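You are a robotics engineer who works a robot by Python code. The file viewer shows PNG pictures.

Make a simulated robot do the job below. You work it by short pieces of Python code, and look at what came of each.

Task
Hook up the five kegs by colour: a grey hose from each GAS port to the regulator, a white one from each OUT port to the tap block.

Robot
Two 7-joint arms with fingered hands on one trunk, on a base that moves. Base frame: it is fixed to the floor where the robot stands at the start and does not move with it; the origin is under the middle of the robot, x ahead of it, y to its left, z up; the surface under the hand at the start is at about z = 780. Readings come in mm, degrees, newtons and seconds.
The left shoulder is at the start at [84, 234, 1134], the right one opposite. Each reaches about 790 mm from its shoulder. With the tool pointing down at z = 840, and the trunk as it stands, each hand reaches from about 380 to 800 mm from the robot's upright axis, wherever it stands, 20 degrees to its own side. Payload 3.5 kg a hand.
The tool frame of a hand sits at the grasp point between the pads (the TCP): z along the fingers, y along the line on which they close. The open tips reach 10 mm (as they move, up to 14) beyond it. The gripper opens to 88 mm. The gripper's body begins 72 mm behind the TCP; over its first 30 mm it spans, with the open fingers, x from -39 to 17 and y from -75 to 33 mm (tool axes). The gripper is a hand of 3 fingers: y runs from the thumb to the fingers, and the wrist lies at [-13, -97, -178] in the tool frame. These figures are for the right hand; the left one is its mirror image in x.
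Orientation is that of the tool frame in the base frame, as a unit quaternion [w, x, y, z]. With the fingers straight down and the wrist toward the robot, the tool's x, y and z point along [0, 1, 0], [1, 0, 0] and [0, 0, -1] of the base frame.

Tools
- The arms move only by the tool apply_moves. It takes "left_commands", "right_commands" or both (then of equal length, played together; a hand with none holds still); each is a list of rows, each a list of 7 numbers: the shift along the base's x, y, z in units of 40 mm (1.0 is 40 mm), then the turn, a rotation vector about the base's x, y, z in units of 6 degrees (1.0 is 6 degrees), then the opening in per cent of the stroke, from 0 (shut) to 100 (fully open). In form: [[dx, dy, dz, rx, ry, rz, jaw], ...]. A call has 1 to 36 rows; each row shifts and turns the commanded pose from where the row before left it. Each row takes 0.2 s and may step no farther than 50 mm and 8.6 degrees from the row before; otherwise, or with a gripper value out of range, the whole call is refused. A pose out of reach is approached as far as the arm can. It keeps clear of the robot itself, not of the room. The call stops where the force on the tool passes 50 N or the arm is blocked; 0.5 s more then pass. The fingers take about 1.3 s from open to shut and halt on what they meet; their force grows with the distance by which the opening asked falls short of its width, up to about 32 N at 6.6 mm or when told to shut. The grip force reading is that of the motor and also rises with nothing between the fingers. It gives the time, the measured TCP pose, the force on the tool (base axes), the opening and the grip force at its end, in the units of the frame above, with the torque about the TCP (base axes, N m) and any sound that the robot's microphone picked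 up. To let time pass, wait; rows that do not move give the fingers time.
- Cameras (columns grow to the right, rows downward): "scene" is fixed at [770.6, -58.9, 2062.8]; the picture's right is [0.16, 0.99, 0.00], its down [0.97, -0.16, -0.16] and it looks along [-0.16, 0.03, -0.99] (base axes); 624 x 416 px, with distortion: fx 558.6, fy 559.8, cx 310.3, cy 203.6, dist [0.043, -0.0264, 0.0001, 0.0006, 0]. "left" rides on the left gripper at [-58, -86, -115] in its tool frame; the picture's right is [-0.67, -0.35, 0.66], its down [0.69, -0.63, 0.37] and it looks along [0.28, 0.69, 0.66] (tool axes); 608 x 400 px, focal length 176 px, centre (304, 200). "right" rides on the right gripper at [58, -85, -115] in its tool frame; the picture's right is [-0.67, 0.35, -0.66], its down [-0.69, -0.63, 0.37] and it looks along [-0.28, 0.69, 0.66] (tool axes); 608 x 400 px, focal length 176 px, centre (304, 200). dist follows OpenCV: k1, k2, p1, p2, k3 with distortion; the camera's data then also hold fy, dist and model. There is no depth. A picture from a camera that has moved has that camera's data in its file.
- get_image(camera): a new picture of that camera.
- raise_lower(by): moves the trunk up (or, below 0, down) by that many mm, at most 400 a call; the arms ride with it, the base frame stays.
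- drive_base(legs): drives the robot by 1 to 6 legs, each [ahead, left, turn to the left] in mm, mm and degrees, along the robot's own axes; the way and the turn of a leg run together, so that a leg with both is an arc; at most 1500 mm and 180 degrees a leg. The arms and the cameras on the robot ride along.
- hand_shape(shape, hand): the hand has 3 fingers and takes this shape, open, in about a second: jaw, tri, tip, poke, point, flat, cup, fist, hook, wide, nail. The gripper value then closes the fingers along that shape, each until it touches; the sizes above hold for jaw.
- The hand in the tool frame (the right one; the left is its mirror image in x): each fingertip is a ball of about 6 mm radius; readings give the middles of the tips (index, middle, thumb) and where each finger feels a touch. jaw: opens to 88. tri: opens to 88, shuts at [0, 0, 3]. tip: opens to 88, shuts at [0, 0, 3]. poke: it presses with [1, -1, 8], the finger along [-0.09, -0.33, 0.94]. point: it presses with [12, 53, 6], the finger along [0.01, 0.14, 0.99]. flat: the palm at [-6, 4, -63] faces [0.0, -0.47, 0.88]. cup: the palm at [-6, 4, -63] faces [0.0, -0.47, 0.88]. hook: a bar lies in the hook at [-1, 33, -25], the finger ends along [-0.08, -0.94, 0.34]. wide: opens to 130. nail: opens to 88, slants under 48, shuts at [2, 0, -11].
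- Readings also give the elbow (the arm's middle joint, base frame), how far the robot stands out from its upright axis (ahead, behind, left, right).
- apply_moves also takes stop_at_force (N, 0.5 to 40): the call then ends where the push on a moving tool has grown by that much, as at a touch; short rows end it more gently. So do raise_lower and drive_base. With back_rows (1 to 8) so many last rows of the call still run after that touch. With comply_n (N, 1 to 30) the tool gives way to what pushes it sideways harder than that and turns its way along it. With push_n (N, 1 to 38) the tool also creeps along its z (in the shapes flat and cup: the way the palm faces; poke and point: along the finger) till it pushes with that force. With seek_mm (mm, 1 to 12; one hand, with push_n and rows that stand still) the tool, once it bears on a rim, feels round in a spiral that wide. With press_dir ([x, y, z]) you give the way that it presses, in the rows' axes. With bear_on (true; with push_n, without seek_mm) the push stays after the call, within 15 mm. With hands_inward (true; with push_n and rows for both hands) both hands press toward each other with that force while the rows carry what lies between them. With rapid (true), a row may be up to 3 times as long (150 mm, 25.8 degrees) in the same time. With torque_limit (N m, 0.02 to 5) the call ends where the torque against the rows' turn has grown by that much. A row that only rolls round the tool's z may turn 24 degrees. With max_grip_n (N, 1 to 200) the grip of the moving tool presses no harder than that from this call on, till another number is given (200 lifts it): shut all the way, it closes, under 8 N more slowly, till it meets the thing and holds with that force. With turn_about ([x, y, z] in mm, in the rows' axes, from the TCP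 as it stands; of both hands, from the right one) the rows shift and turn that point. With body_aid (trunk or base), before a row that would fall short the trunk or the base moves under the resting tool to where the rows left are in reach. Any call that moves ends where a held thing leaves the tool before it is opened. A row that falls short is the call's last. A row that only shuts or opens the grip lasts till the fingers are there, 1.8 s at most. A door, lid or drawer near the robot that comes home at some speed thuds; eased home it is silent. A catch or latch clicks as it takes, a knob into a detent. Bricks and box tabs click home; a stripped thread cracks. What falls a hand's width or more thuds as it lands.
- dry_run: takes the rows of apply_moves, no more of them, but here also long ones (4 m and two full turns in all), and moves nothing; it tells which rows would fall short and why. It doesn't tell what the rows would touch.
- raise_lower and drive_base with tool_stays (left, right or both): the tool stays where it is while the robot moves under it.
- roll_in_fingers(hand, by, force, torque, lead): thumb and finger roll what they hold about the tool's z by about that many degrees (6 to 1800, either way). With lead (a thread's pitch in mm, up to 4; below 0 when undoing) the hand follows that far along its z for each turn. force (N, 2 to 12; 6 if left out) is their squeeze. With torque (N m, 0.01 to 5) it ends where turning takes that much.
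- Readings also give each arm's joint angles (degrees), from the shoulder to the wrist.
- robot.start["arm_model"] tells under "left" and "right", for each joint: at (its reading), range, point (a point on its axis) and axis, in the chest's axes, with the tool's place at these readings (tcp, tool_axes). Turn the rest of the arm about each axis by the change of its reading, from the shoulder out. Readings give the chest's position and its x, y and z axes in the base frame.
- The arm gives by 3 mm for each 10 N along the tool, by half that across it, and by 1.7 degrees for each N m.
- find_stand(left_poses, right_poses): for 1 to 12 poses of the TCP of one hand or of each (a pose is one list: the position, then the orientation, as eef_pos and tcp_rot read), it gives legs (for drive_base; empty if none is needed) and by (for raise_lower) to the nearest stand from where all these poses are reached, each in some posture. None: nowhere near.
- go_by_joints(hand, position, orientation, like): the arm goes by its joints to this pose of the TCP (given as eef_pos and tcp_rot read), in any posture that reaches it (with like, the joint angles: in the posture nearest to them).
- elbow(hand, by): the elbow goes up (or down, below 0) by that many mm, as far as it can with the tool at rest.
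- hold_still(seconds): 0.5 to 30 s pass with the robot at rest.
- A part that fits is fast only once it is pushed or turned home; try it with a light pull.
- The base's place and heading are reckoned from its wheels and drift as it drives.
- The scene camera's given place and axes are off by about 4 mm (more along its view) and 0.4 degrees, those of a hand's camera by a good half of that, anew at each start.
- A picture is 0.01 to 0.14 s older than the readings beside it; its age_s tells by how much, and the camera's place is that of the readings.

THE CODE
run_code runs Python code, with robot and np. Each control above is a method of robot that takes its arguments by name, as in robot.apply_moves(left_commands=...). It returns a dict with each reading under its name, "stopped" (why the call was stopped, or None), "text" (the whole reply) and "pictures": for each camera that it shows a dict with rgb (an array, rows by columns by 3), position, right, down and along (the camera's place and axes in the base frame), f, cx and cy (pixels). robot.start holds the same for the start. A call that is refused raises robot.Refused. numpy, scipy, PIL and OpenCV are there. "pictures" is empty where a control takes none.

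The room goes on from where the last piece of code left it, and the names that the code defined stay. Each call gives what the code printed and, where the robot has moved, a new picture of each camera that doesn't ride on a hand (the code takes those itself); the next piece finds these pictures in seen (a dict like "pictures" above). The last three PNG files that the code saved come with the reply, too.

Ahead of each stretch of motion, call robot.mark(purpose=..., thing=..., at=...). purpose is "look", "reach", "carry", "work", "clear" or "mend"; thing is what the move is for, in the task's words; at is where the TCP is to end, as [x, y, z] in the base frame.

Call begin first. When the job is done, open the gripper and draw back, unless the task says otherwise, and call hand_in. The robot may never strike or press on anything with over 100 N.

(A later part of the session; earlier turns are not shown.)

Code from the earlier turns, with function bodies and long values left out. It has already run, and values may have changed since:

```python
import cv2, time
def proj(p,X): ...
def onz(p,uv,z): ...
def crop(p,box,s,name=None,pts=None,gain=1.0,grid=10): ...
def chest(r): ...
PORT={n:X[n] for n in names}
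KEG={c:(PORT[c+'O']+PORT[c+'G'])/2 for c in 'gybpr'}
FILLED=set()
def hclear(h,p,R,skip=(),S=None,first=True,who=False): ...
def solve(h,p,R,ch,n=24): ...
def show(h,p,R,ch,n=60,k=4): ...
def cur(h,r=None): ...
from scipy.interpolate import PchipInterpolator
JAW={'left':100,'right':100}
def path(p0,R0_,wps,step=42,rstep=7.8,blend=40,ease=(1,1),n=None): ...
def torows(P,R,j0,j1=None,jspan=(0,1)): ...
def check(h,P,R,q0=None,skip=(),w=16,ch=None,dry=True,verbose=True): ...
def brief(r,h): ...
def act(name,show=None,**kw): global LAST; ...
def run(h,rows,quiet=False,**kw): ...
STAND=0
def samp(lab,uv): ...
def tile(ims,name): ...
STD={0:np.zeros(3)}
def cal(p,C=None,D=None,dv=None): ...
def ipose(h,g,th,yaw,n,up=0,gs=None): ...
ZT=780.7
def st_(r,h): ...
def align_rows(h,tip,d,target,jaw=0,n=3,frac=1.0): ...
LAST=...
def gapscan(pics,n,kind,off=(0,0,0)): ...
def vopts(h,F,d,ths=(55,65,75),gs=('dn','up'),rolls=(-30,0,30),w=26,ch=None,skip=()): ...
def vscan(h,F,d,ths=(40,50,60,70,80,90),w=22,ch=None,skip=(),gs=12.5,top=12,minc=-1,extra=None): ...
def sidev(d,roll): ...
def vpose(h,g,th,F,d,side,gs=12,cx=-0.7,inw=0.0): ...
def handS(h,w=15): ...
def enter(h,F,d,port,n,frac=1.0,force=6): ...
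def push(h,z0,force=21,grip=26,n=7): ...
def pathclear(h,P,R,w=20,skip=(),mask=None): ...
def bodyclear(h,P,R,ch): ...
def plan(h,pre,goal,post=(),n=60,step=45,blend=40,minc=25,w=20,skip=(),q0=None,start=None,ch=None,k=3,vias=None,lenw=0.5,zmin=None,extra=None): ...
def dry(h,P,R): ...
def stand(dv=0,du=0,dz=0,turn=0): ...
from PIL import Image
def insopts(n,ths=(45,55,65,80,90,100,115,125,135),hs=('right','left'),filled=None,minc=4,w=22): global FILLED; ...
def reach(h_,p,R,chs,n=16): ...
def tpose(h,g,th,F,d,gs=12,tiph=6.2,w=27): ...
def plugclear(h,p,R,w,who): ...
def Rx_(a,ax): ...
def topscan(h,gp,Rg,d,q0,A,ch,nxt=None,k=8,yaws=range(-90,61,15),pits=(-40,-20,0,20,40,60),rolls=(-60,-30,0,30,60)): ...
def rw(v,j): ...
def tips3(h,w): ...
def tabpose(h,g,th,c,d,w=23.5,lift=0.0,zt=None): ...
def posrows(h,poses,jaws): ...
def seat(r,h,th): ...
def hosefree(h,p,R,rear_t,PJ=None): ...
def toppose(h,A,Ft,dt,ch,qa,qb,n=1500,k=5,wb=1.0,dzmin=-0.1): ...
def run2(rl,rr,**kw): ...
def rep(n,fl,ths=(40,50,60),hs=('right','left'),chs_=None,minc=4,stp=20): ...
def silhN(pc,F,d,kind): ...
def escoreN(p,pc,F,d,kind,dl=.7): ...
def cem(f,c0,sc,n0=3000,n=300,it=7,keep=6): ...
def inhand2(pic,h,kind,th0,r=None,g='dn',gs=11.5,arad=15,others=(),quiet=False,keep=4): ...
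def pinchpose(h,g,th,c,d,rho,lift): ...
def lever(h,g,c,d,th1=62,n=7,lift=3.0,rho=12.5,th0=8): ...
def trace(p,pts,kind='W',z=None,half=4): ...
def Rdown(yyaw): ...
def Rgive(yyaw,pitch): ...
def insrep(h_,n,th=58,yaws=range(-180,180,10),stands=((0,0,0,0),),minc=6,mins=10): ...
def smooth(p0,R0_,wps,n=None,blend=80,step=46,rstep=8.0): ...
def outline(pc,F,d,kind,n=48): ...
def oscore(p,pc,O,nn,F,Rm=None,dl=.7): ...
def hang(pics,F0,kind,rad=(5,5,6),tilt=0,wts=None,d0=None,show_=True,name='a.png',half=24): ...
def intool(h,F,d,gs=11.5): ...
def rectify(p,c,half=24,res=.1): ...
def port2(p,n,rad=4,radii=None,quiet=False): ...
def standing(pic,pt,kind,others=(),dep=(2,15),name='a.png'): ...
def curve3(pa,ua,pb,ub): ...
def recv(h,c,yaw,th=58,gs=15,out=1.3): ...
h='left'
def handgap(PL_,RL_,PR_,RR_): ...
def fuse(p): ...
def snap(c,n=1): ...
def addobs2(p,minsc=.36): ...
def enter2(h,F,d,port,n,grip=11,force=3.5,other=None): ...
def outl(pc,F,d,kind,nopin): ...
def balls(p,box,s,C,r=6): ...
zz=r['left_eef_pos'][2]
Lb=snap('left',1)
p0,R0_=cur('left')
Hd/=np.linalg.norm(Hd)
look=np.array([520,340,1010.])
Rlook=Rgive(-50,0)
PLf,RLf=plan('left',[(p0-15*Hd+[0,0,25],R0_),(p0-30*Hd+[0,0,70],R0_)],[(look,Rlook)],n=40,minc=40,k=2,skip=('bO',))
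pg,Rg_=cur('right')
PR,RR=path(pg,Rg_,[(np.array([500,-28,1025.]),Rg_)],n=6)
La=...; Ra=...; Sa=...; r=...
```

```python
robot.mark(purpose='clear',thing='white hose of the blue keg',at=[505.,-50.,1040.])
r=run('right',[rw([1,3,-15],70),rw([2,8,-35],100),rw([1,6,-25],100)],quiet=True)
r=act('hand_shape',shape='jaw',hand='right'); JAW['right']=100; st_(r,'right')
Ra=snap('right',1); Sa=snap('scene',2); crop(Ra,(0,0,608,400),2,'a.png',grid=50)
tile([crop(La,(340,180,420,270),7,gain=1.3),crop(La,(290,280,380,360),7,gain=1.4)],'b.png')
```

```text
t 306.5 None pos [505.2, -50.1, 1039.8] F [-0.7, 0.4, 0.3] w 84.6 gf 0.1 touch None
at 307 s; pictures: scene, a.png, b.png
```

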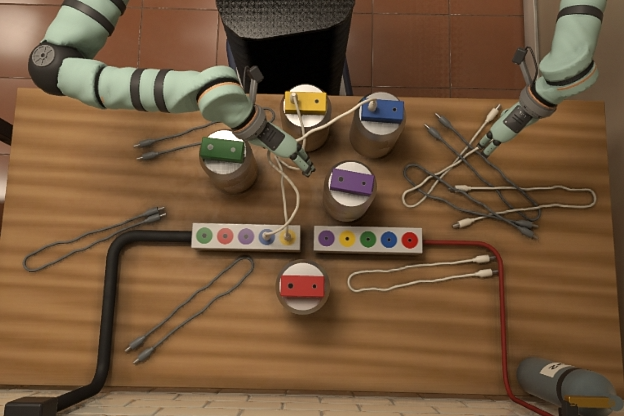

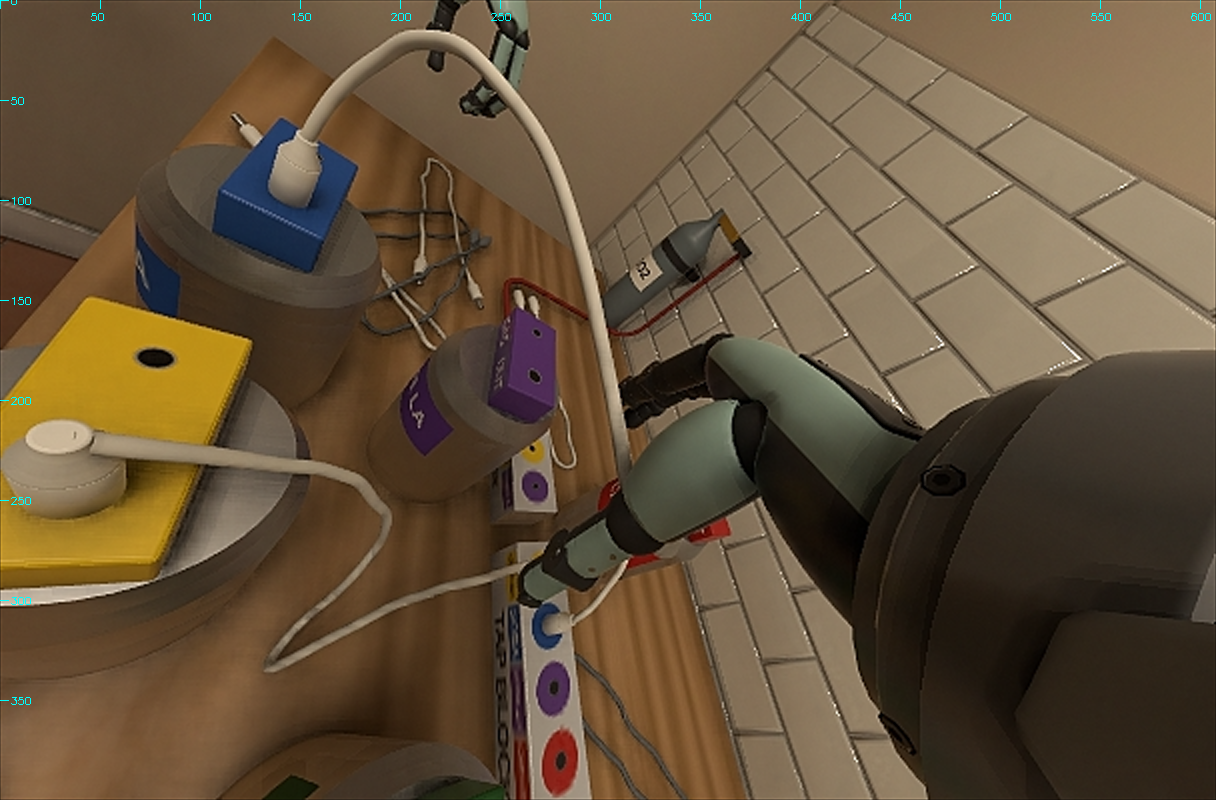

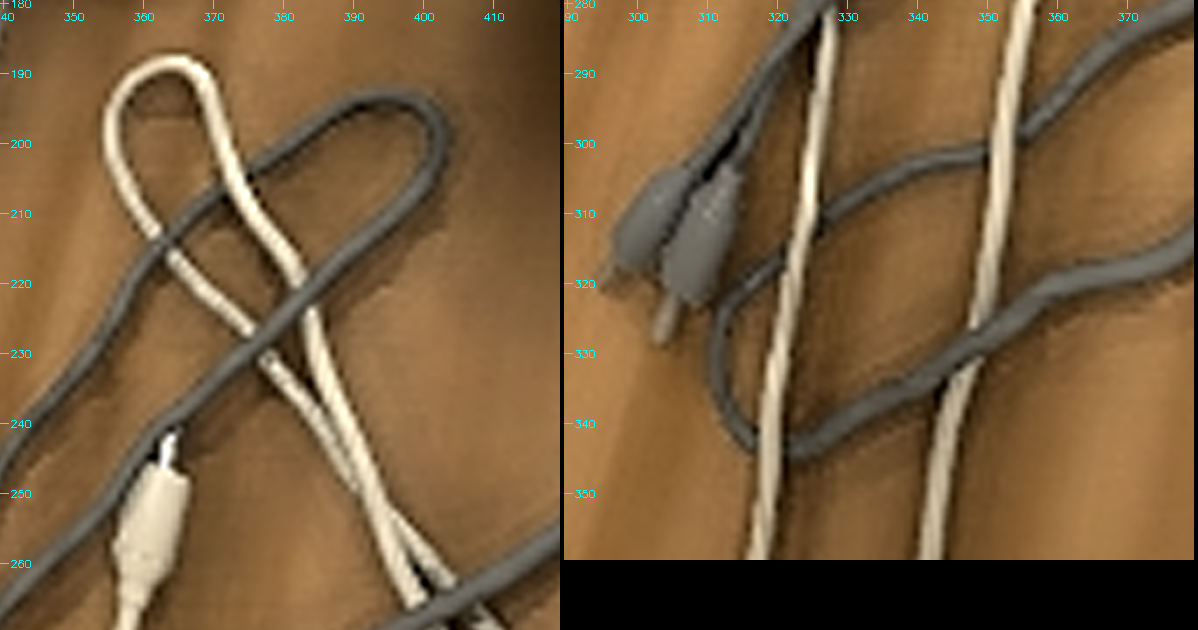

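```python
r=run('right',[rw([-3,-3,12],100),rw([-5,-6,28],100),rw([-2,-10,32],100),rw([0,-10,20],100),rw([0,-5,8],100)],quiet=True); st_(r,'right')
Ra=snap('right',1); Sa=snap('scene',2); crop(Ra,(0,0,608,400),2,'a.png',grid=50); crop(Sa,(220,85,410,260),6,'b.png',grid=20,gain=1.15)
```

```text
t 308.0 None pos [495.2, -84.5, 1139.7] F [-0.8, 0.6, 0.7] w 87.1 gf 0.1 touch None
at 308 s; pictures: scene, a.png, b.png
```

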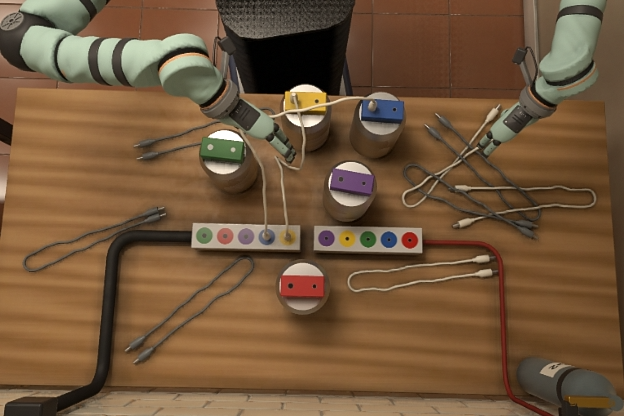

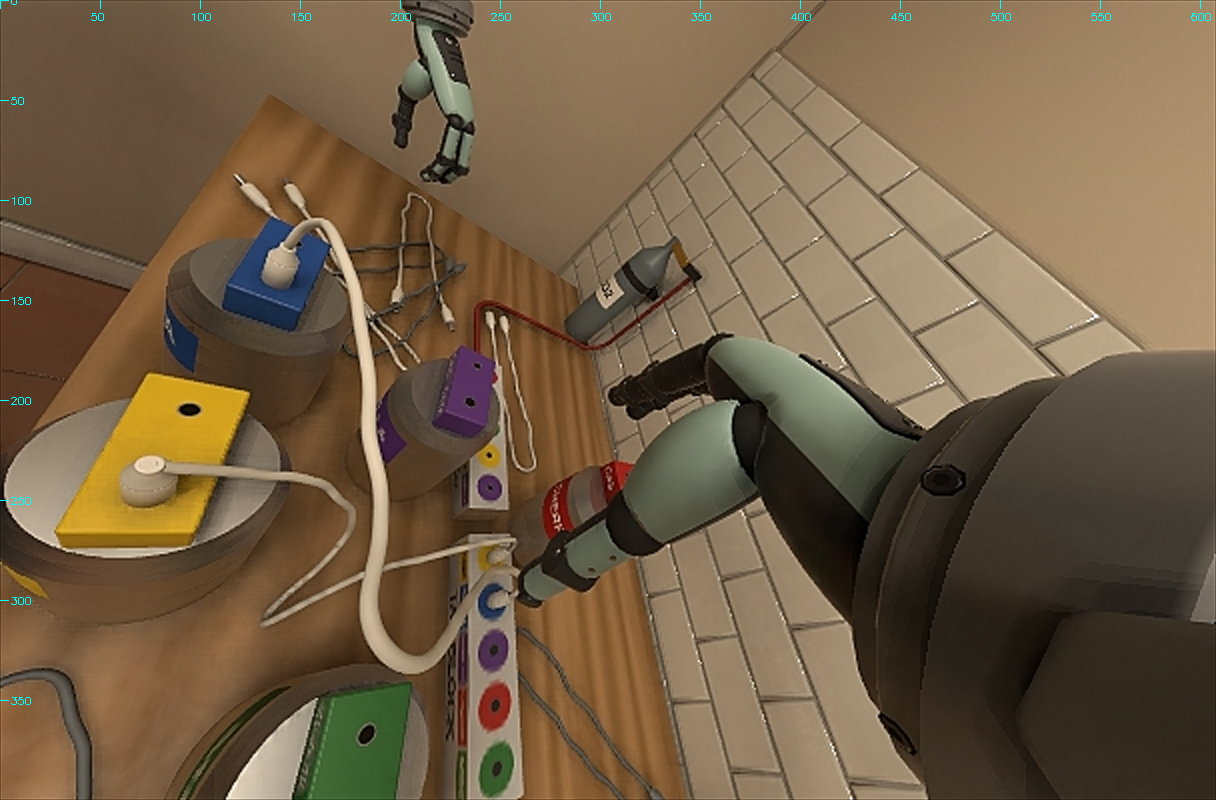

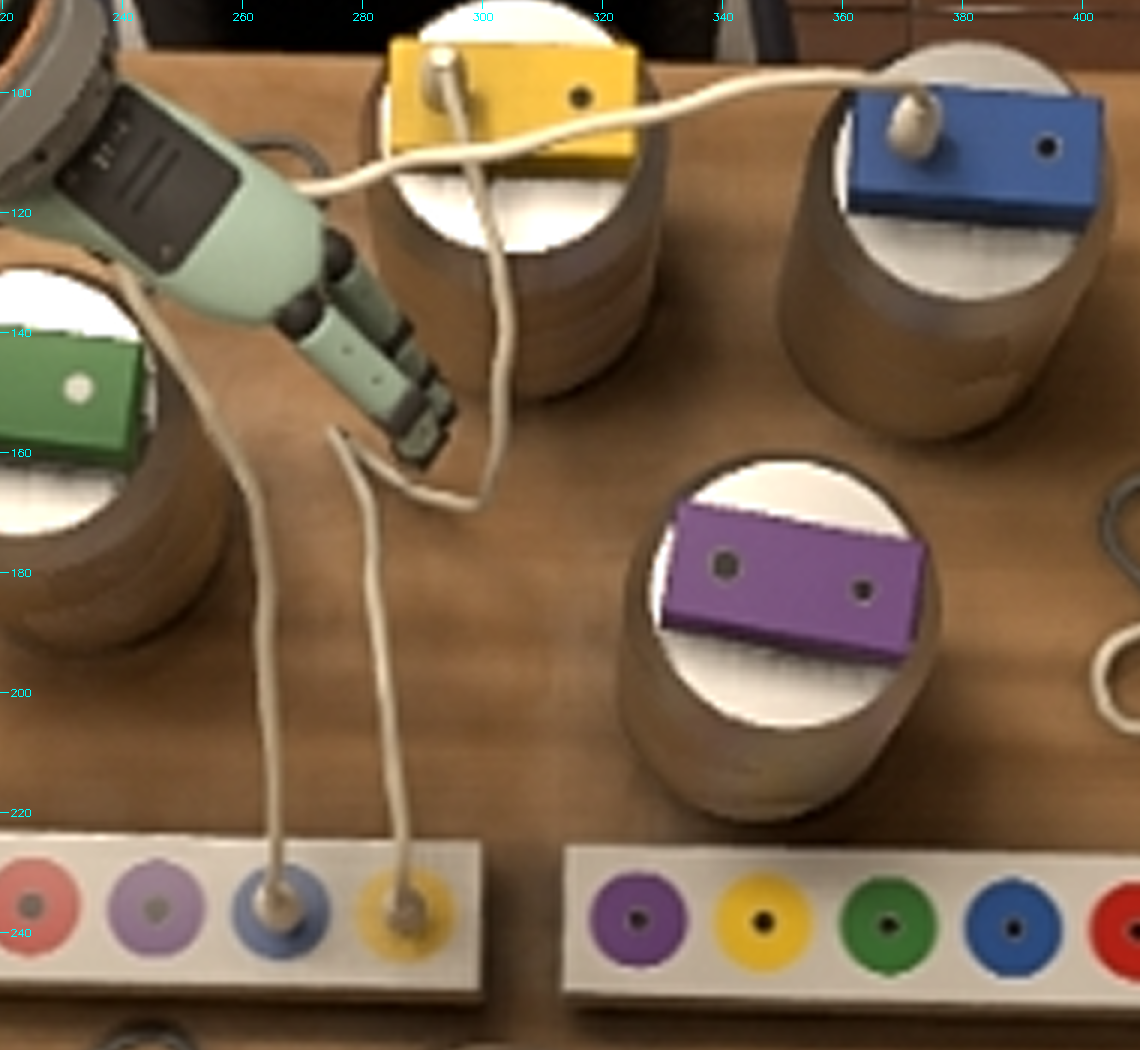

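```python
PORT['bO']=np.array([413.6,127.3,PORT['bO'][2]]); KEG['b']=(PORT['bO']+PORT['bG'])/2
def clr(h_,n,th,yaws=range(-180,180,10),gs=14,w=26):
    S=handS(h_,w); return [(y,hclear(h_,*ipose(h_,'dn',th,y,n,gs=gs),S=S,first=False,skip=(n,))) for y in yaws]
for h_ in ('right','left'):
    for th in (52,58,64,70):
        print(h_,th,' '.join('%d:%.0f'%(y,c) for y,c in clr(h_,'Rp',th) if c>2))
insrep('right','Rp',th=58,stands=[(dv,30,dz,tu) for dv,tu in ((0,0),(0,-10),(200,-10),(300,0)) for dz in (20,-60,-130)],minc=3)
```

```text
right 52 -160:3 -150:9 -140:16 -130:8 40:7 50:12
right 58 -170:2 -160:5 -150:10 -140:14 40:6 50:9 150:3 160:5 170:2
right 64 -180:7 -170:7 -160:9 -150:12 -140:7 -20:2 40:6 50:4 140:6 150:12 160:12 170:9
right 70 -180:14 -170:13 -160:13 -150:9 -40:8 -30:11 -20:10 -10:6 0:4 10:2 20:2 30:4 40:6 140:11 150:21 160:20 170:17
left 52 -120:12 -110:7 60:8 70:17 80:9 90:3
left 58 -120:9 -110:6 60:2 70:14 80:10 90:5 100:2 120:2 130:5 140:3
left 64 -110:6 -50:2 70:8 80:12 90:9 100:7 110:7 120:9 130:12 140:12 150:7
left 70 -110:3 -100:4 -90:2 -80:2 -70:4 -60:7 -50:10 -40:11 -30:8 80:9 90:13 100:13 110:14 120:17 130:20 140:21 150:12
(0, 30, 20, 0) 40(c6 s21) 50(c9 s11)
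(0, 30, -60, 0) 40(c6 s21) 50(c9 s11)
(0, 30, -130, 0) 40(c6 s21) 50(c9 s11)
(0, 30, 20, -10) 
(0, 30, -60, -10) 
(0, 30, -130, -10) 40(c6 s18) 50(c9 s11)
(200, 30, 20, -10) 40(c6 s21) 50(c9 s11)
(200, 30, -60, -10) 50(c9 s11)
(200, 30, -130, -10) 50(c9 s11)
(300, 30, 20, 0) -160(c5 s18) -150(c10 s14) -140(c13 s13) 40(c6 s21) 50(c9 s11)
(300, 30, -60, 0) -140(c13 s12) 50(c9 s10) 160(c5 s14)
(300, 30, -130, 0) 40(c6 s12)
at 308 s; pictures: none, as the robot has not moved
```

```python
def ridge(p,pts,kind,half=3.5,step=3.0):
    pts=np.array(pts,float); L=np.r_[0,np.cumsum(np.linalg.norm(np.diff(pts,axis=0),axis=1))]; t=np.arange(0,L[-1],step); q=np.c_[PchipInterpolator(L,pts[:,0])(t),PchipInterpolator(L,pts[:,1])(t)]
    for it in range(2):
        tg=np.gradient(q,axis=0); tg/=np.linalg.norm(tg,axis=1,keepdims=True); n=np.c_[-tg[:,1],tg[:,0]]; s=np.arange(-half,half+.01,.2); out=[]
        for u,nn,tt in zip(q,n,tg):
            c=np.mean([samp(p['rgb'],u+s[:,None]*nn+k*tt) for k in (-1,0,1)],0); f=c[:,2]/(c[:,0]+1) if kind=='G' else c[:,2]
            w=np.clip(f-(f.min()+f.max())/2,0,None); out.append(u+nn*(w*s).sum()/w.sum())
        q=np.array(out)
    return q
def hose3(pa,ua,pb,ub,zr=(776,805)):
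    A_,B_=cal(pa),cal(pb); t=np.linspace(0,len(ub)-1,1500); U=np.c_[np.interp(t,np.arange(len(ub)),ub[:,0]),np.interp(t,np.arange(len(ub)),ub[:,1])]; out=[]; zs=np.arange(*zr,.2)
    for u in ua:
        X=np.array([onz(A_,u,z) for z in zs]); D=np.linalg.norm(proj(B_,X)[:,None]-U[None],axis=2).min(1); i=D.argmin(); out.append(np.r_[X[i],D[i],np.abs(D[min(i+10,len(D)-1)]+D[max(i-10,0)])/4])
    return np.array(out)
us=ridge(Sa,[(407,181),(404,173),(407,166),(413,164.5),(421,168),(432,175),(443,182),(452,188),(464,194),(475,201),(484,205.5),(490,210)],'G',half=2.6,step=4)
ul=ridge(La,[(377,202),(388,195),(397,193),(402,199),(399,207),(390,216),(380,225),(372,233),(364,241),(355,252),(345,262),(336,271),(328,279),(322,283)],'G',half=3.2,step=2)
X=hose3(Sa,us,La,ul); X[:,2]-=ZT; print(np.c_[us,X].round(1))
tile([crop(Sa,(395,155,500,220),6,gain=1.3,pts=us),crop(La,(310,180,410,295),6,gain=1.3,pts=ul)],'a.png')
```

```text
[[408.8 179.9 539.6 214.8   4.7   0.    0.4]
 [405.9 176.8 531.3 209.3   4.5   0.    0.4]
 [404.4 173.5 523.1 207.4   4.7   0.    0.3]
 [404.9 169.4 514.  210.2   6.3   0.    0.2]
 [407.  166.1 508.  215.5  10.5   0.3   0.2]
 [410.5 164.5 505.5 224.4   9.9   0.    0.3]
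 [414.6 164.5 507.3 233.4  11.3   0.    0.4]
 [418.5 165.9 512.2 241.5  12.3   0.    0.4]
 [422.  168.1 518.7 248.4  12.9   0.    0.4]
 [425.3 170.4 525.4 254.6  13.5   0.    0.4]
 [428.7 172.5 531.8 261.1  14.3   0.    0.4]
 [431.6 175.4 539.  267.2  10.9   0.    0.3]
 [436.1 175.6 542.4 275.3  18.3   0.    0.4]
 [439.5 178.  549.2 281.8  18.7   0.    0.4]
 [442.3 180.9 556.7 287.6  16.1   0.    0.4]
 [445.7 183.1 562.9 294.1  16.3   0.    0.4]
 [448.7 185.7 570.  300.1  15.1   0.    0.4]
 [452.  188.  575.8 307.6  10.9   0.    0.4]
 [456.4 187.8 577.5 316.3  15.3   0.    0.4]
 [460.2 189.5 583.1 323.5  16.9   0.    0.4]
 [463.7 191.8 590.  329.3  19.9   0.    0.4]
 [466.7 194.6 597.3 335.4  17.7   0.    0.4]
 [469.8 197.2 604.2 341.4  17.1   0.    0.4]
 [473.1 199.4 610.5 347.7  17.1   0.    0.4]
 [476.6 201.3 616.1 354.4  17.7   0.1   0.4]
 [480.2 203.  621.4 361.6  17.7   0.    0.4]
 [483.7 205.  627.2 368.3  18.1   0.    0.4]
 [486.8 207.5 634.1 373.7  19.1   0.    0.3]]
at 308 s; pictures: a.png
```

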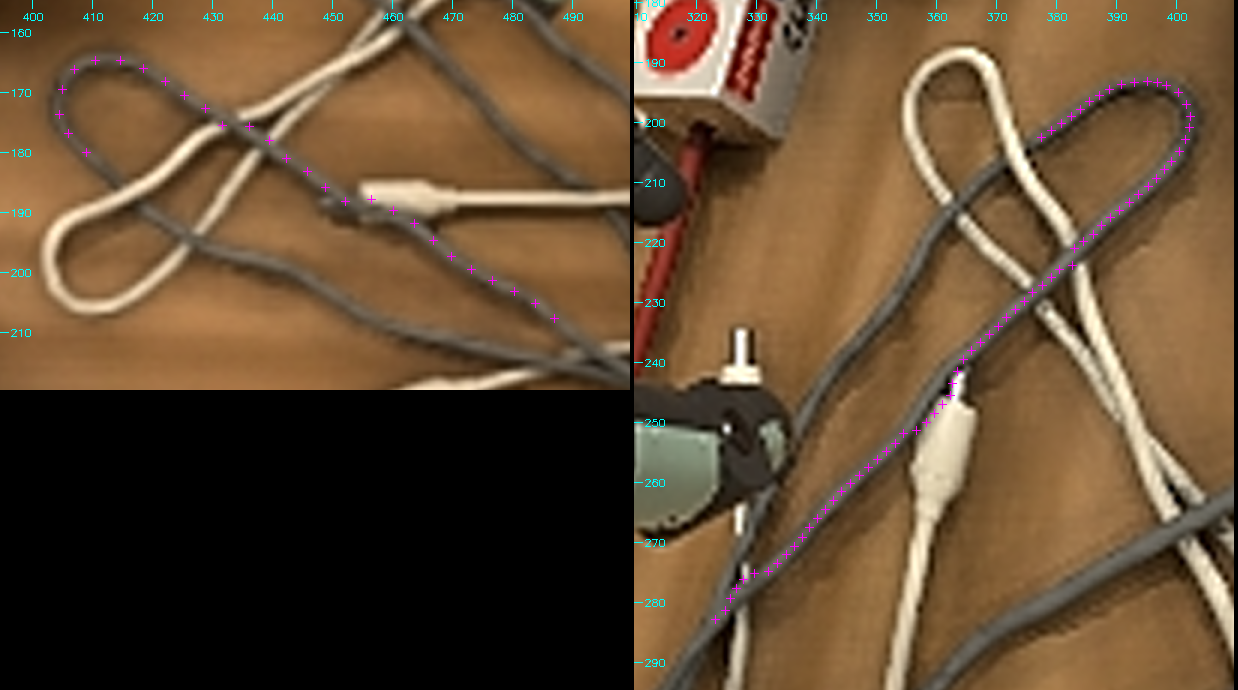

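```python
h='left'; pin=np.array([560.5,291.5,ZT+16]); Rs=Rdown(-45); gp=pin-[0,0,10.7]+1.5*Rs[:,0]; hov=gp+[0,0,24]
print(ZT,hclear(h,gp,Rs,S=handS(h,20),first=False,who=True))
P,R=plan(h,[],[(hov+[0,0,50],Rs),(hov,Rs)],post=[(gp,Rs)],n=10,minc=30,k=1)
La0=La; ul0=ul
if dry(h,*plan.full):
    robot.mark(purpose='reach',thing='grey hose on top of the pile',at=[float(v) for v in gp])
    r=act('hand_shape',shape='nail',hand='left'); JAW[h]=100
    r=run(h,torows(P,R,24))
    La=snap('left',3); Sb=snap('scene',2); p0,R0_=cur(h); tips=np.array(LAST['left_fingertips'])@R0_.T+p0; print(LAST['left_fingertips'])
    X3=X[:,:3]+[0,0,ZT]; crop(La,(230,150,410,310),6,'a.png',gain=1.3,pts=proj(cal(La),X3))
```

```text
781.0978777961132 (11.8, 'table', [-2.0, -23.0, -16.0])
  cand 0 score 20 rows 7 margin 41/52 arm 143 viol -6 dq 6 j6 37 err 0 [61, 68, -71, 83, 112, -39, -19]
  dry: every row is in reach
left t 311.3 stopped None pos [562.8, 294.4, 810.9] F [-0.4, -0.8, 1.8] T [-0.03, 0.0, 0.0] w 20.2 gf 0.0 
   q [63.3, 69.3, -73.9, 84.2, 113.2, -38.1, -18.2] elbow [258.1, 472.6, 1103.3]
   left joints allow a turn about the tool's z of : [70.0, -10.0]
[[-1.3, 13.0, -11.0], [7.2, -3.5, -40.9], [-0.7, -16.8, -12.5]]
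at 311 s; pictures: scene, a.png
```

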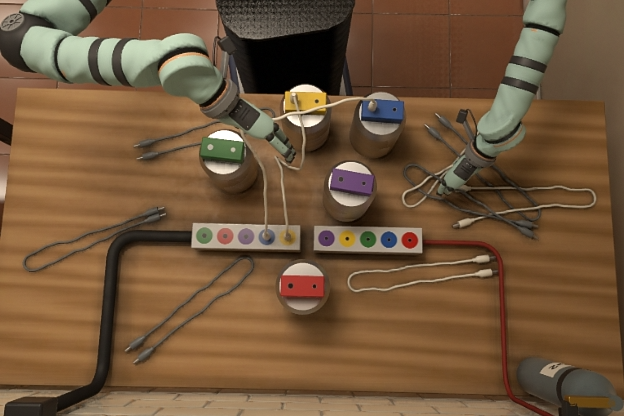

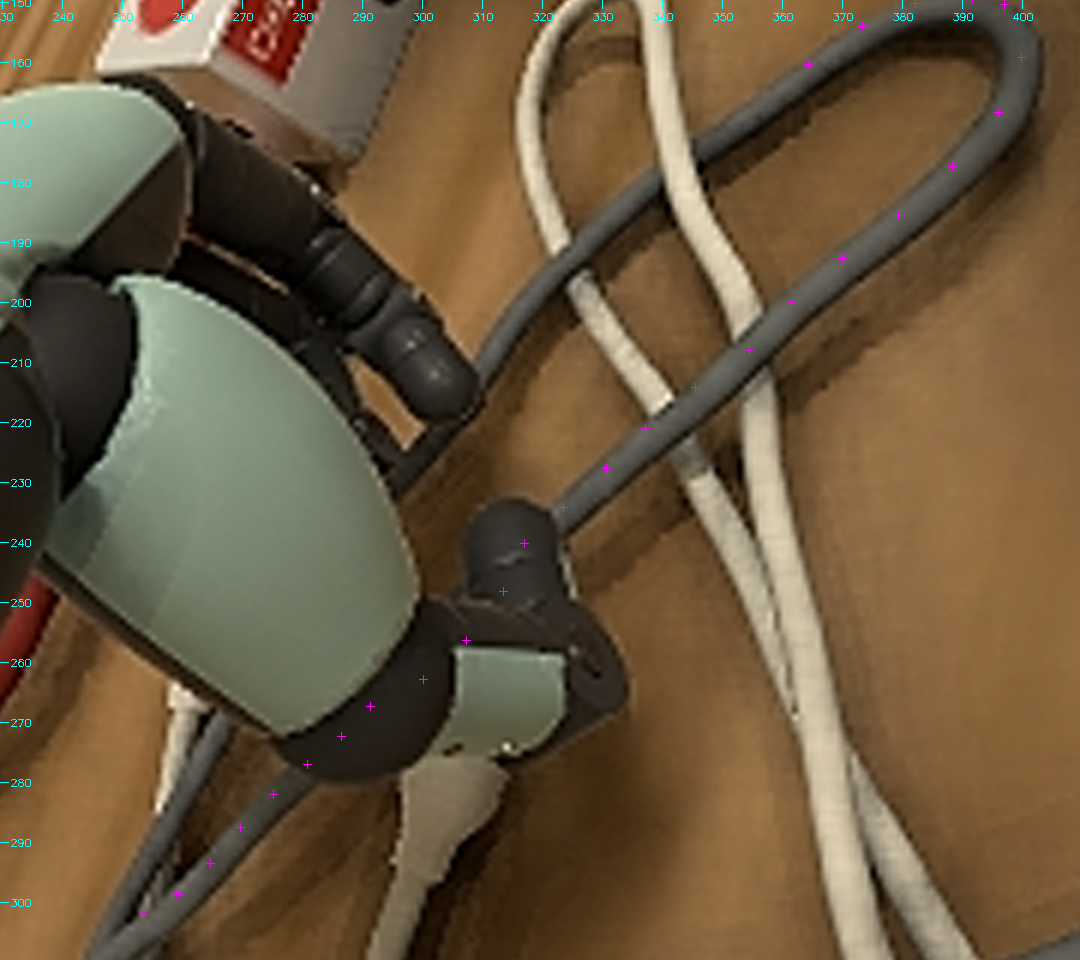

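```python
import inspect
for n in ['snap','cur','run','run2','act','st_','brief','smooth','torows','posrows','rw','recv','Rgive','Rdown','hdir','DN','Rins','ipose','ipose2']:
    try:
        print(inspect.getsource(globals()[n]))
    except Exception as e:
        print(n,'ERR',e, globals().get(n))
```

```text
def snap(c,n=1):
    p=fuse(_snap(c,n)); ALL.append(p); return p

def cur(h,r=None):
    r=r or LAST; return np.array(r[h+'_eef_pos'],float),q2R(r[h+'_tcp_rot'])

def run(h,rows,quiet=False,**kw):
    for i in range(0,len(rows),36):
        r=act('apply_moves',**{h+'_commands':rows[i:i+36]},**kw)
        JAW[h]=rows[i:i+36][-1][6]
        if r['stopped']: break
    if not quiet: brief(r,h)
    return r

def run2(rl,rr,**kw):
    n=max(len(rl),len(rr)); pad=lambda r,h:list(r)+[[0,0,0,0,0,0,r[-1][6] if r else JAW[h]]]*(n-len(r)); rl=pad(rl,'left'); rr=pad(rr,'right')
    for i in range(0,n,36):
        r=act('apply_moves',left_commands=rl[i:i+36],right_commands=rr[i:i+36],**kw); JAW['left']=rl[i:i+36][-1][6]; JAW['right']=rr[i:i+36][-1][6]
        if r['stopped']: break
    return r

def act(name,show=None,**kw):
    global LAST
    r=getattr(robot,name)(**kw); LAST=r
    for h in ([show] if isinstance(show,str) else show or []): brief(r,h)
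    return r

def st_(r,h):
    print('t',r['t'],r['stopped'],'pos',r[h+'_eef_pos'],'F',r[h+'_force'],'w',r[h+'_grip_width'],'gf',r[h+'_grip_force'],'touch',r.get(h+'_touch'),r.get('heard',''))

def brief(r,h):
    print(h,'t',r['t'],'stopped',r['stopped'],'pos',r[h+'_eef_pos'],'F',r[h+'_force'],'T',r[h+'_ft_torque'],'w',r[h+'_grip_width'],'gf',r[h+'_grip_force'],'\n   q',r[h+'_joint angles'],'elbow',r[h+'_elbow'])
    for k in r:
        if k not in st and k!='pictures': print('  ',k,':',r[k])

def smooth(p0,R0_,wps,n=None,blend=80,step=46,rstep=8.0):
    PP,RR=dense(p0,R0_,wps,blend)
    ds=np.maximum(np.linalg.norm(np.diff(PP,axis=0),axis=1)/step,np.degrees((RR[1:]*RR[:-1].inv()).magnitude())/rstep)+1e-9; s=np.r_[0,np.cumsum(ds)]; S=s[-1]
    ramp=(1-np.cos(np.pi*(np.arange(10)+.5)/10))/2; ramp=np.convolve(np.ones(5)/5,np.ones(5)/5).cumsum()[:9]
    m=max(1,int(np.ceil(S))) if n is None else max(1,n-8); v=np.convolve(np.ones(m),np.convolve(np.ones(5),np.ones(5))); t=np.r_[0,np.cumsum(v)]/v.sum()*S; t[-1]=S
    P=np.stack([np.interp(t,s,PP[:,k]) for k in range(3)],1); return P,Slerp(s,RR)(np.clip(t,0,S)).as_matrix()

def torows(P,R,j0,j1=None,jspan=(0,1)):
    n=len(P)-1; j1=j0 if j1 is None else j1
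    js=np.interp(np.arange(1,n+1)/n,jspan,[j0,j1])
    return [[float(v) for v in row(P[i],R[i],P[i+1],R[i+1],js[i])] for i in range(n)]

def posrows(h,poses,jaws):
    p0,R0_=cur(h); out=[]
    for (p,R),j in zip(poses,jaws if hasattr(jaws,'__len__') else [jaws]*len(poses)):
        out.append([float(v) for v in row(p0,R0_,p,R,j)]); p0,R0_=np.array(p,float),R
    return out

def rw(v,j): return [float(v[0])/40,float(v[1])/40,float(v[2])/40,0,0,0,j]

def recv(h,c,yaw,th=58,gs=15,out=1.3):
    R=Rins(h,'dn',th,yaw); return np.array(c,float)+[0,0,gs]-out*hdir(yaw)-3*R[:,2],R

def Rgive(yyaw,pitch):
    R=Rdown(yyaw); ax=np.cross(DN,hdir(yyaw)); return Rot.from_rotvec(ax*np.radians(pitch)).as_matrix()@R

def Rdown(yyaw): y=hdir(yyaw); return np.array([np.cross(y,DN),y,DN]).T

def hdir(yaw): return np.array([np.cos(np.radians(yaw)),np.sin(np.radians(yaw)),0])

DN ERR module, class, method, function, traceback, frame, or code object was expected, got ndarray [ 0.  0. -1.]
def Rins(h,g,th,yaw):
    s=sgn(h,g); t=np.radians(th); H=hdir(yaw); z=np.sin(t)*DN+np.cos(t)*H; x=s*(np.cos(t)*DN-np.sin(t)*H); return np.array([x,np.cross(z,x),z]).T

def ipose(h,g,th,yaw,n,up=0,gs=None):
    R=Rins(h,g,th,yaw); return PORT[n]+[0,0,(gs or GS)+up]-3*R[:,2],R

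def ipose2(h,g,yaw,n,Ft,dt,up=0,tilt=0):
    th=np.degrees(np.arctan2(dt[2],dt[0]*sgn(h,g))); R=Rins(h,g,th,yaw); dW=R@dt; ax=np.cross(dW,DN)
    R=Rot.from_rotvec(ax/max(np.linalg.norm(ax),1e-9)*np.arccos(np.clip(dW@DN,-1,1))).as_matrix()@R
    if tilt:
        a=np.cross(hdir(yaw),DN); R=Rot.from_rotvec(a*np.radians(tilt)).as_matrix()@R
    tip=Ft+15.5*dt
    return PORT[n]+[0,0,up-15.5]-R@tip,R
at 311 s; pictures: none, as the robot has not moved
```

```python
print(gp,pin,cur('left')[0], JAW)
pl=snap('left'); ps=snap('scene')
Image.fromarray(cv2.resize(pl['rgb'],None,fx=2,fy=2,interpolation=cv2.INTER_CUBIC)).save('a.png')
Image.fromarray(cv2.resize(ps['rgb'],None,fx=2,fy=2,interpolation=cv2.INTER_CUBIC)).save('b.png')
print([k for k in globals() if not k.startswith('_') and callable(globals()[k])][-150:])
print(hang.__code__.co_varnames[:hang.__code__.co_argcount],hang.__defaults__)
```

```text
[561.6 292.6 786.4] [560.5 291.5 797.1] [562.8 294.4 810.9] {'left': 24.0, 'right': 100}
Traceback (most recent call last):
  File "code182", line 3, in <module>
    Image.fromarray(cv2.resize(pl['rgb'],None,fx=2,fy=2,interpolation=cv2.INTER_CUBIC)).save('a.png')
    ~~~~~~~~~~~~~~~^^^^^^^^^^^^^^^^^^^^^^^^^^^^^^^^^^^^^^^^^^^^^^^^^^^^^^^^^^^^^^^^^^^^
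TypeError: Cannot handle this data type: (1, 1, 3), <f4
at 311 s; pictures: none, as the robot has not moved
```

```python
def sv(p,name,s=2):
    Image.fromarray(cv2.resize(np.clip(p['rgb'],0,255).astype(np.uint8),None,fx=s,fy=s,interpolation=cv2.INTER_CUBIC)).save(name)
sv(pl,'a.png'); sv(ps,'b.png')
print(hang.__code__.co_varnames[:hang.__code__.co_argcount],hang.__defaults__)
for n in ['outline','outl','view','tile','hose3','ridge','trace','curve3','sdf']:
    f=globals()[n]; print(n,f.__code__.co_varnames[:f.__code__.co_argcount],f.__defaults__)
```

```text
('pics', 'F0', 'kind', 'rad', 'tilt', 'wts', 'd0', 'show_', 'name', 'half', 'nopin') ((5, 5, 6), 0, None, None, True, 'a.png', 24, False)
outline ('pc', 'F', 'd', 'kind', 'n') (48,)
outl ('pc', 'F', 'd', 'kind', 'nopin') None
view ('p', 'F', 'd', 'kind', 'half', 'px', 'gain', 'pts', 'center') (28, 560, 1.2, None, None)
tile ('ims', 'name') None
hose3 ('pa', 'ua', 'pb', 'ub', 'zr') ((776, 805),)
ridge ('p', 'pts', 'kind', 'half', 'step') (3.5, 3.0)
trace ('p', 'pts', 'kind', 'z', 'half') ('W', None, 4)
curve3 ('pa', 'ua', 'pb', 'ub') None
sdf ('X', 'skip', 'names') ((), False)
at 311 s; pictures: a.png, b.png
```

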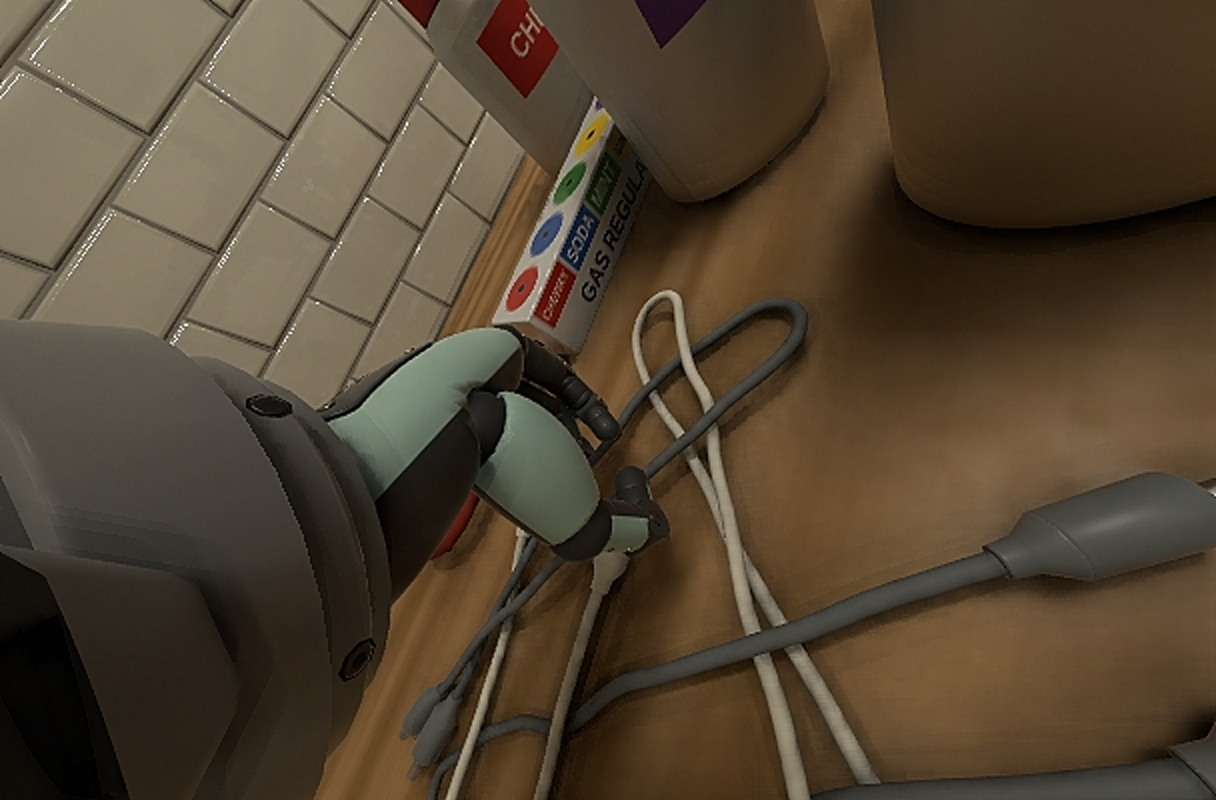

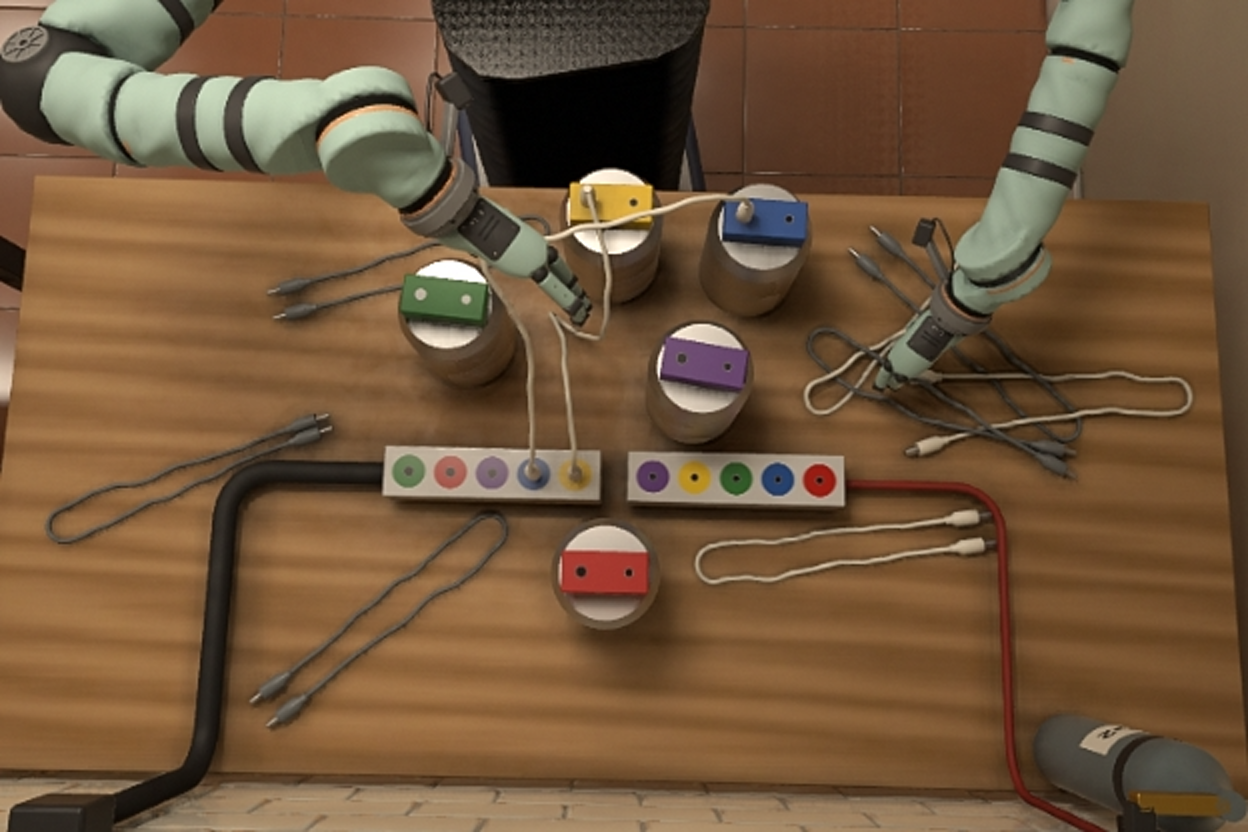

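```python
h='left'
robot.mark(purpose='reach',thing='grey hose for the purple keg',at=[float(v) for v in gp])
d=gp-cur(h)[0]
r=run(h,[rw(d/5,24)]*5,quiet=True,stop_at_force=3); st_(r,h)
pl=snap('left'); 
crop(pl,(250,170,380,300),6,'a.png',pts=proj(cal(pl),pin[None]),gain=1.5)
print(r['left_fingertips'])
```

```text
t 312.8 None pos [559.4, 291.0, 784.1] F [0.0, -0.8, -0.7] w 21.0 gf 0.1 touch None 
[[-1.7, 15.7, -9.9], [7.2, -2.9, -39.2], [-2.0, -16.3, -11.6]]
at 313 s; pictures: scene, a.png
```

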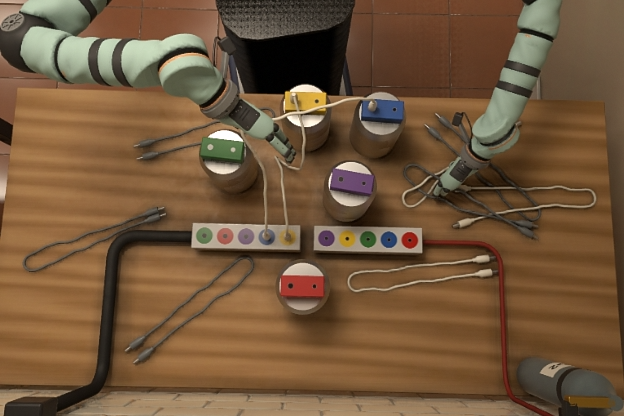

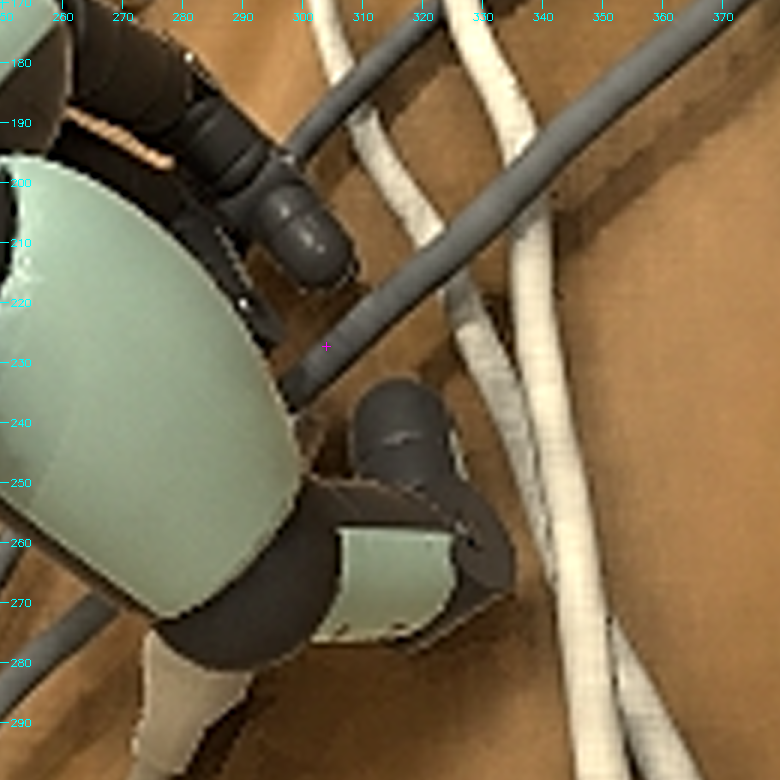

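```python
r=run(h,[rw([0.6,0,2.4],24),rw([0,0,0],0)],quiet=True,max_grip_n=12); st_(r,h); print(r['left_fingertips'])
pl=snap('left'); 
crop(pl,(250,170,380,300),6,'a.png',pts=proj(cal(pl),pin[None]),gain=1.8)
```

```text
t 314.4 None pos [560.2, 290.8, 787.4] F [-0.1, 0.2, -0.9] w 0.6 gf 11.8 touch None 
[[-3.0, 4.9, -10.3], [7.0, -2.9, -40.3], [-1.8, -10.2, -11.2]]
at 314 s; pictures: scene, a.png
```

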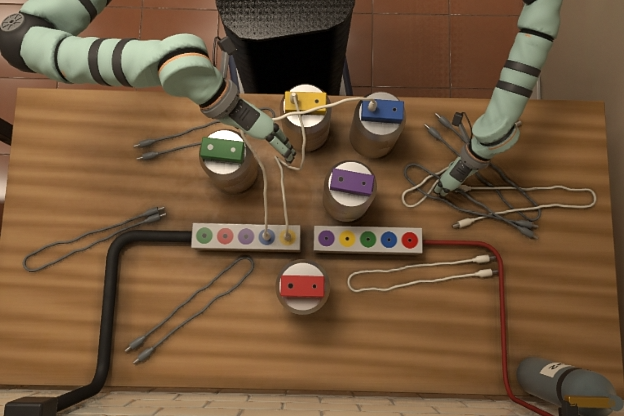

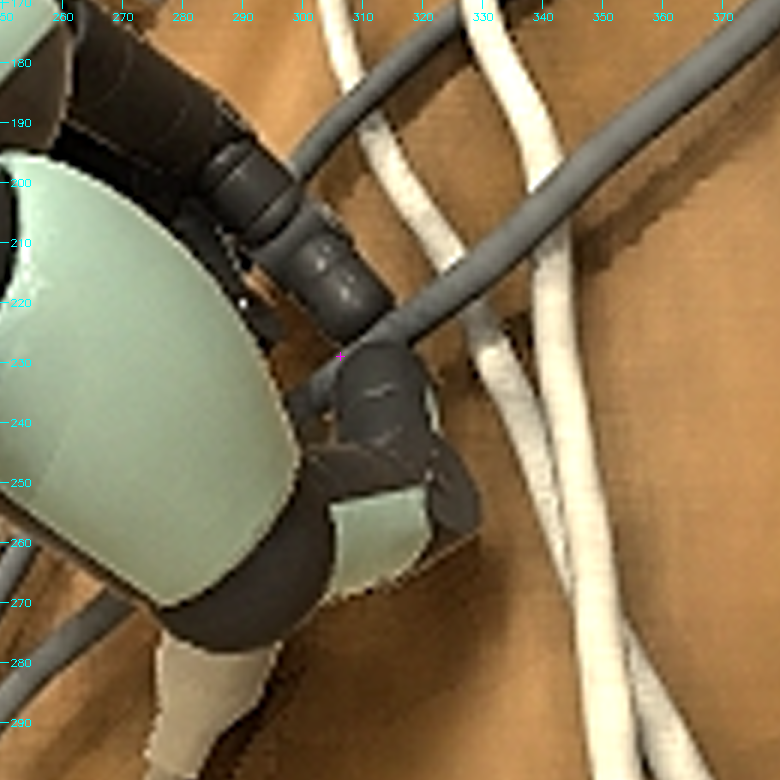

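```python
ch=chest(LAST); print(ch[0])
for psi in (-45,-30,-60):
  for pit in (0,30,45,60):
    print('psi',psi,'pitch',pit); show('left',np.array([660,20,1300.]),Rgive(psi,pit),ch,k=2)
print('right at Rp')
for th in (50,55,58,62):
    print(th,[(y,round(c)) for y,c in clr('right','Rp',th,range(20,80,5),gs=15)])
for y in (40,45,50):
    print(y); show('right',*ipose('right','dn',55,y,'Rp',gs=15),ch,k=2)
print(Rgive(-45,45).round(2))
```

```text
[  17.8    0.7 1143.9]
psi -45 pitch 0
  none
psi -45 pitch 30
   [114.  46. -64.  61. 117. -56.  14.] score 30 elbow [ 344.  311. 1280.]
   [126.  48. -90.  61. 138. -43.   3.] score 26 elbow [ 320.  309. 1325.]
psi -45 pitch 45
   [119.  55. -86.  75. 116. -20.   9.] score 30 elbow [ 318.  350. 1300.]
   [ 133.   54. -109.   75.  -16.   10.  140.] score 30 elbow [ 297.  332. 1345.]
psi -45 pitch 60
   [106.  57. -73.  84.  39.  -8.  70.] score 30 elbow [ 329.  374. 1250.]
   [104.  56. -69.  84.  51. -10.  56.] score 30 elbow [ 332.  374. 1239.]
psi -30 pitch 0
  none
psi -30 pitch 30
   [118.  47. -70.  69.  96. -57.  44.] score 30 elbow [ 335.  312. 1296.]
   [ 101.   -4.   30.   69.   36. -108.   19.] score 19 elbow [ 357.  121. 1167.]
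psi -30 pitch 45
   [ 97.  43. -42.  83.  65. -60.  51.] score 30 elbow [ 361.  327. 1202.]
   [ 123.   55.  -87.   84. -130.   33. -127.] score 30 elbow [ 313.  344. 1314.]
psi -30 pitch 60
   [ 81.  33. -24.  91.  42. -54.  47.] score 30 elbow [ 367.  308. 1114.]
   [113.  57. -81.  92.  23. -34. 104.] score 30 elbow [ 324.  364. 1276.]
psi -60 pitch 0
  none
psi -60 pitch 30
   [ 130.   41. -110.   44.  -19.   56.  116.] score 30 elbow [ 324.  272. 1333.]
   [110.  37. -46.  43. -91.  73. 132.] score 30 elbow [ 360.  276. 1257.]
psi -60 pitch 45
   [116.  51. -83.  61. -28.  37. 121.] score 30 elbow [ 333.  334. 1285.]
   [  91.   25.   -6.   60. -124.   76.  133.] score 30 elbow [ 378.  262. 1159.]
psi -60 pitch 60
   [ 122.   54. -104.   70. -120.  -31. -102.] score 30 elbow [ 320.  344. 1302.]
   [101.  52. -65.  69. -20.  24. 109.] score 30 elbow [ 343.  360. 1227.]
right at Rp
50 [(20, -8), (25, -4), (30, 0), (35, 4), (40, 8), (45, 9), (50, 12), (55, 11), (60, 3), (65, -4), (70, -12), (75, -22)]
55 [(20, -6), (25, -3), (30, 0), (35, 3), (40, 7), (45, 11), (50, 12), (55, 6), (60, -2), (65, -8), (70, -15), (75, -22)]
58 [(20, -5), (25, -2), (30, 0), (35, 3), (40, 6), (45, 10), (50, 10), (55, 3), (60, -3), (65, -8), (70, -14), (75, -19)]
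62 [(20, -3), (25, -1), (30, 1), (35, 3), (40, 6), (45, 9), (50, 6), (55, 0), (60, -4), (65, -8), (70, -13), (75, -17)]
40
   [  90.   12. -118.   15.  -18.   79.   11.] score 13 elbow [ 367. -190. 1083.]
   [  90.   11. -126.   15. -144.  -79. -126.] score 13 elbow [ 366. -188. 1083.]
45
  none
50
  none
[[ 0.7  0.5  0.5]
 [ 0.7 -0.5 -0.5]
 [-0.   0.7 -0.7]]
at 314 s; pictures: none, as the robot has not moved
```

```python
for s in [(0,0,24,0),(0,0,0,0),(0,0,-40,0),(0,30,24,0),(0,30,0,0),(100,0,24,0),(100,0,0,0),(100,0,-40,0),(200,0,24,0),(200,0,0,0),(150,30,0,0)]:
    ch_=stand(*s); o=[]
    for y in (40,45,50):
        so=solve('right',*ipose('right','dn',55,y,'Rp',gs=12),ch_,24)
        o.append('%d:%s'%(y,None if so is None else '%.0f %s'%(so[1][0],so[0][0].round().astype(int).tolist())))
    print(s,' | '.join(o))
print(LAST['right_joint angles'])
print(STAND, STD if 'STD' in globals() else None)
```

```text
(0, 0, 24, 0) 40:9 [86, 11, -91, 11, -47, 82, 13] | 45:None | 50:None
(0, 0, 0, 0) 40:14 [91, 24, -95, 36, -41, 68, 24] | 45:14 [96, 15, -125, 22, -11, 81, 6] | 50:None
(0, 0, -40, 0) 40:22 [105, 32, -112, 52, -19, 60, 24] | 45:19 [103, 29, -108, 45, -27, 69, 19] | 50:14 [106, 23, -126, 36, -11, 80, 5]
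(0, 30, 24, 0) 40:24 [96, 24, -119, 45, -8, 58, 15] | 45:19 [86, 23, -91, 37, -47, 70, 20] | 50:14 [85, 17, -87, 24, -54, 83, 10]
(0, 30, 0, 0) 40:24 [99, 29, -114, 54, -15, 54, 21] | 45:18 [88, 29, -86, 48, -52, 67, 28] | 50:14 [87, 25, -82, 40, -59, 78, 20]
(100, 0, 24, 0) 40:24 [91, 35, -113, 45, -20, 68, 9] | 45:19 [89, 31, -111, 37, -27, 79, 3] | 50:14 [83, 26, -89, 23, -55, 94, -2]
(100, 0, 0, 0) 40:21 [90, 42, -98, 54, -37, 66, 19] | 45:19 [89, 39, -97, 47, -41, 75, 13] | 50:14 [93, 34, -112, 39, -29, 83, 0]
(100, 0, -40, 0) 40:16 [112, 43, -131, 65, -147, -62, -141] | 45:19 [108, 43, -123, 60, -13, 69, 6] | 50:14 [95, 44, -94, 54, -46, 79, 14]
(200, 0, 24, 0) 40:24 [86, 48, -107, 51, -29, 74, 3] | 45:19 [81, 46, -93, 44, -47, 85, 1] | 50:14 [78, 41, -84, 35, -61, 96, -6]
(200, 0, 0, 0) 40:24 [90, 53, -105, 59, -32, 72, 7] | 45:19 [92, 50, -112, 53, -29, 79, -1] | 50:14 [84, 48, -93, 46, -51, 90, -2]
(150, 30, 0, 0) 40:24 [90, 54, -101, 70, -35, 60, 19] | 45:19 [88, 52, -97, 66, -40, 68, 15] | 50:14 [86, 49, -94, 61, -46, 76, 10]
[93.0, 67.6, -53.3, 114.4, 107.0, -73.7, 49.3]
0 {0: array([0., 0., 0.])}
at 314 s; pictures: none, as the robot has not moved
```

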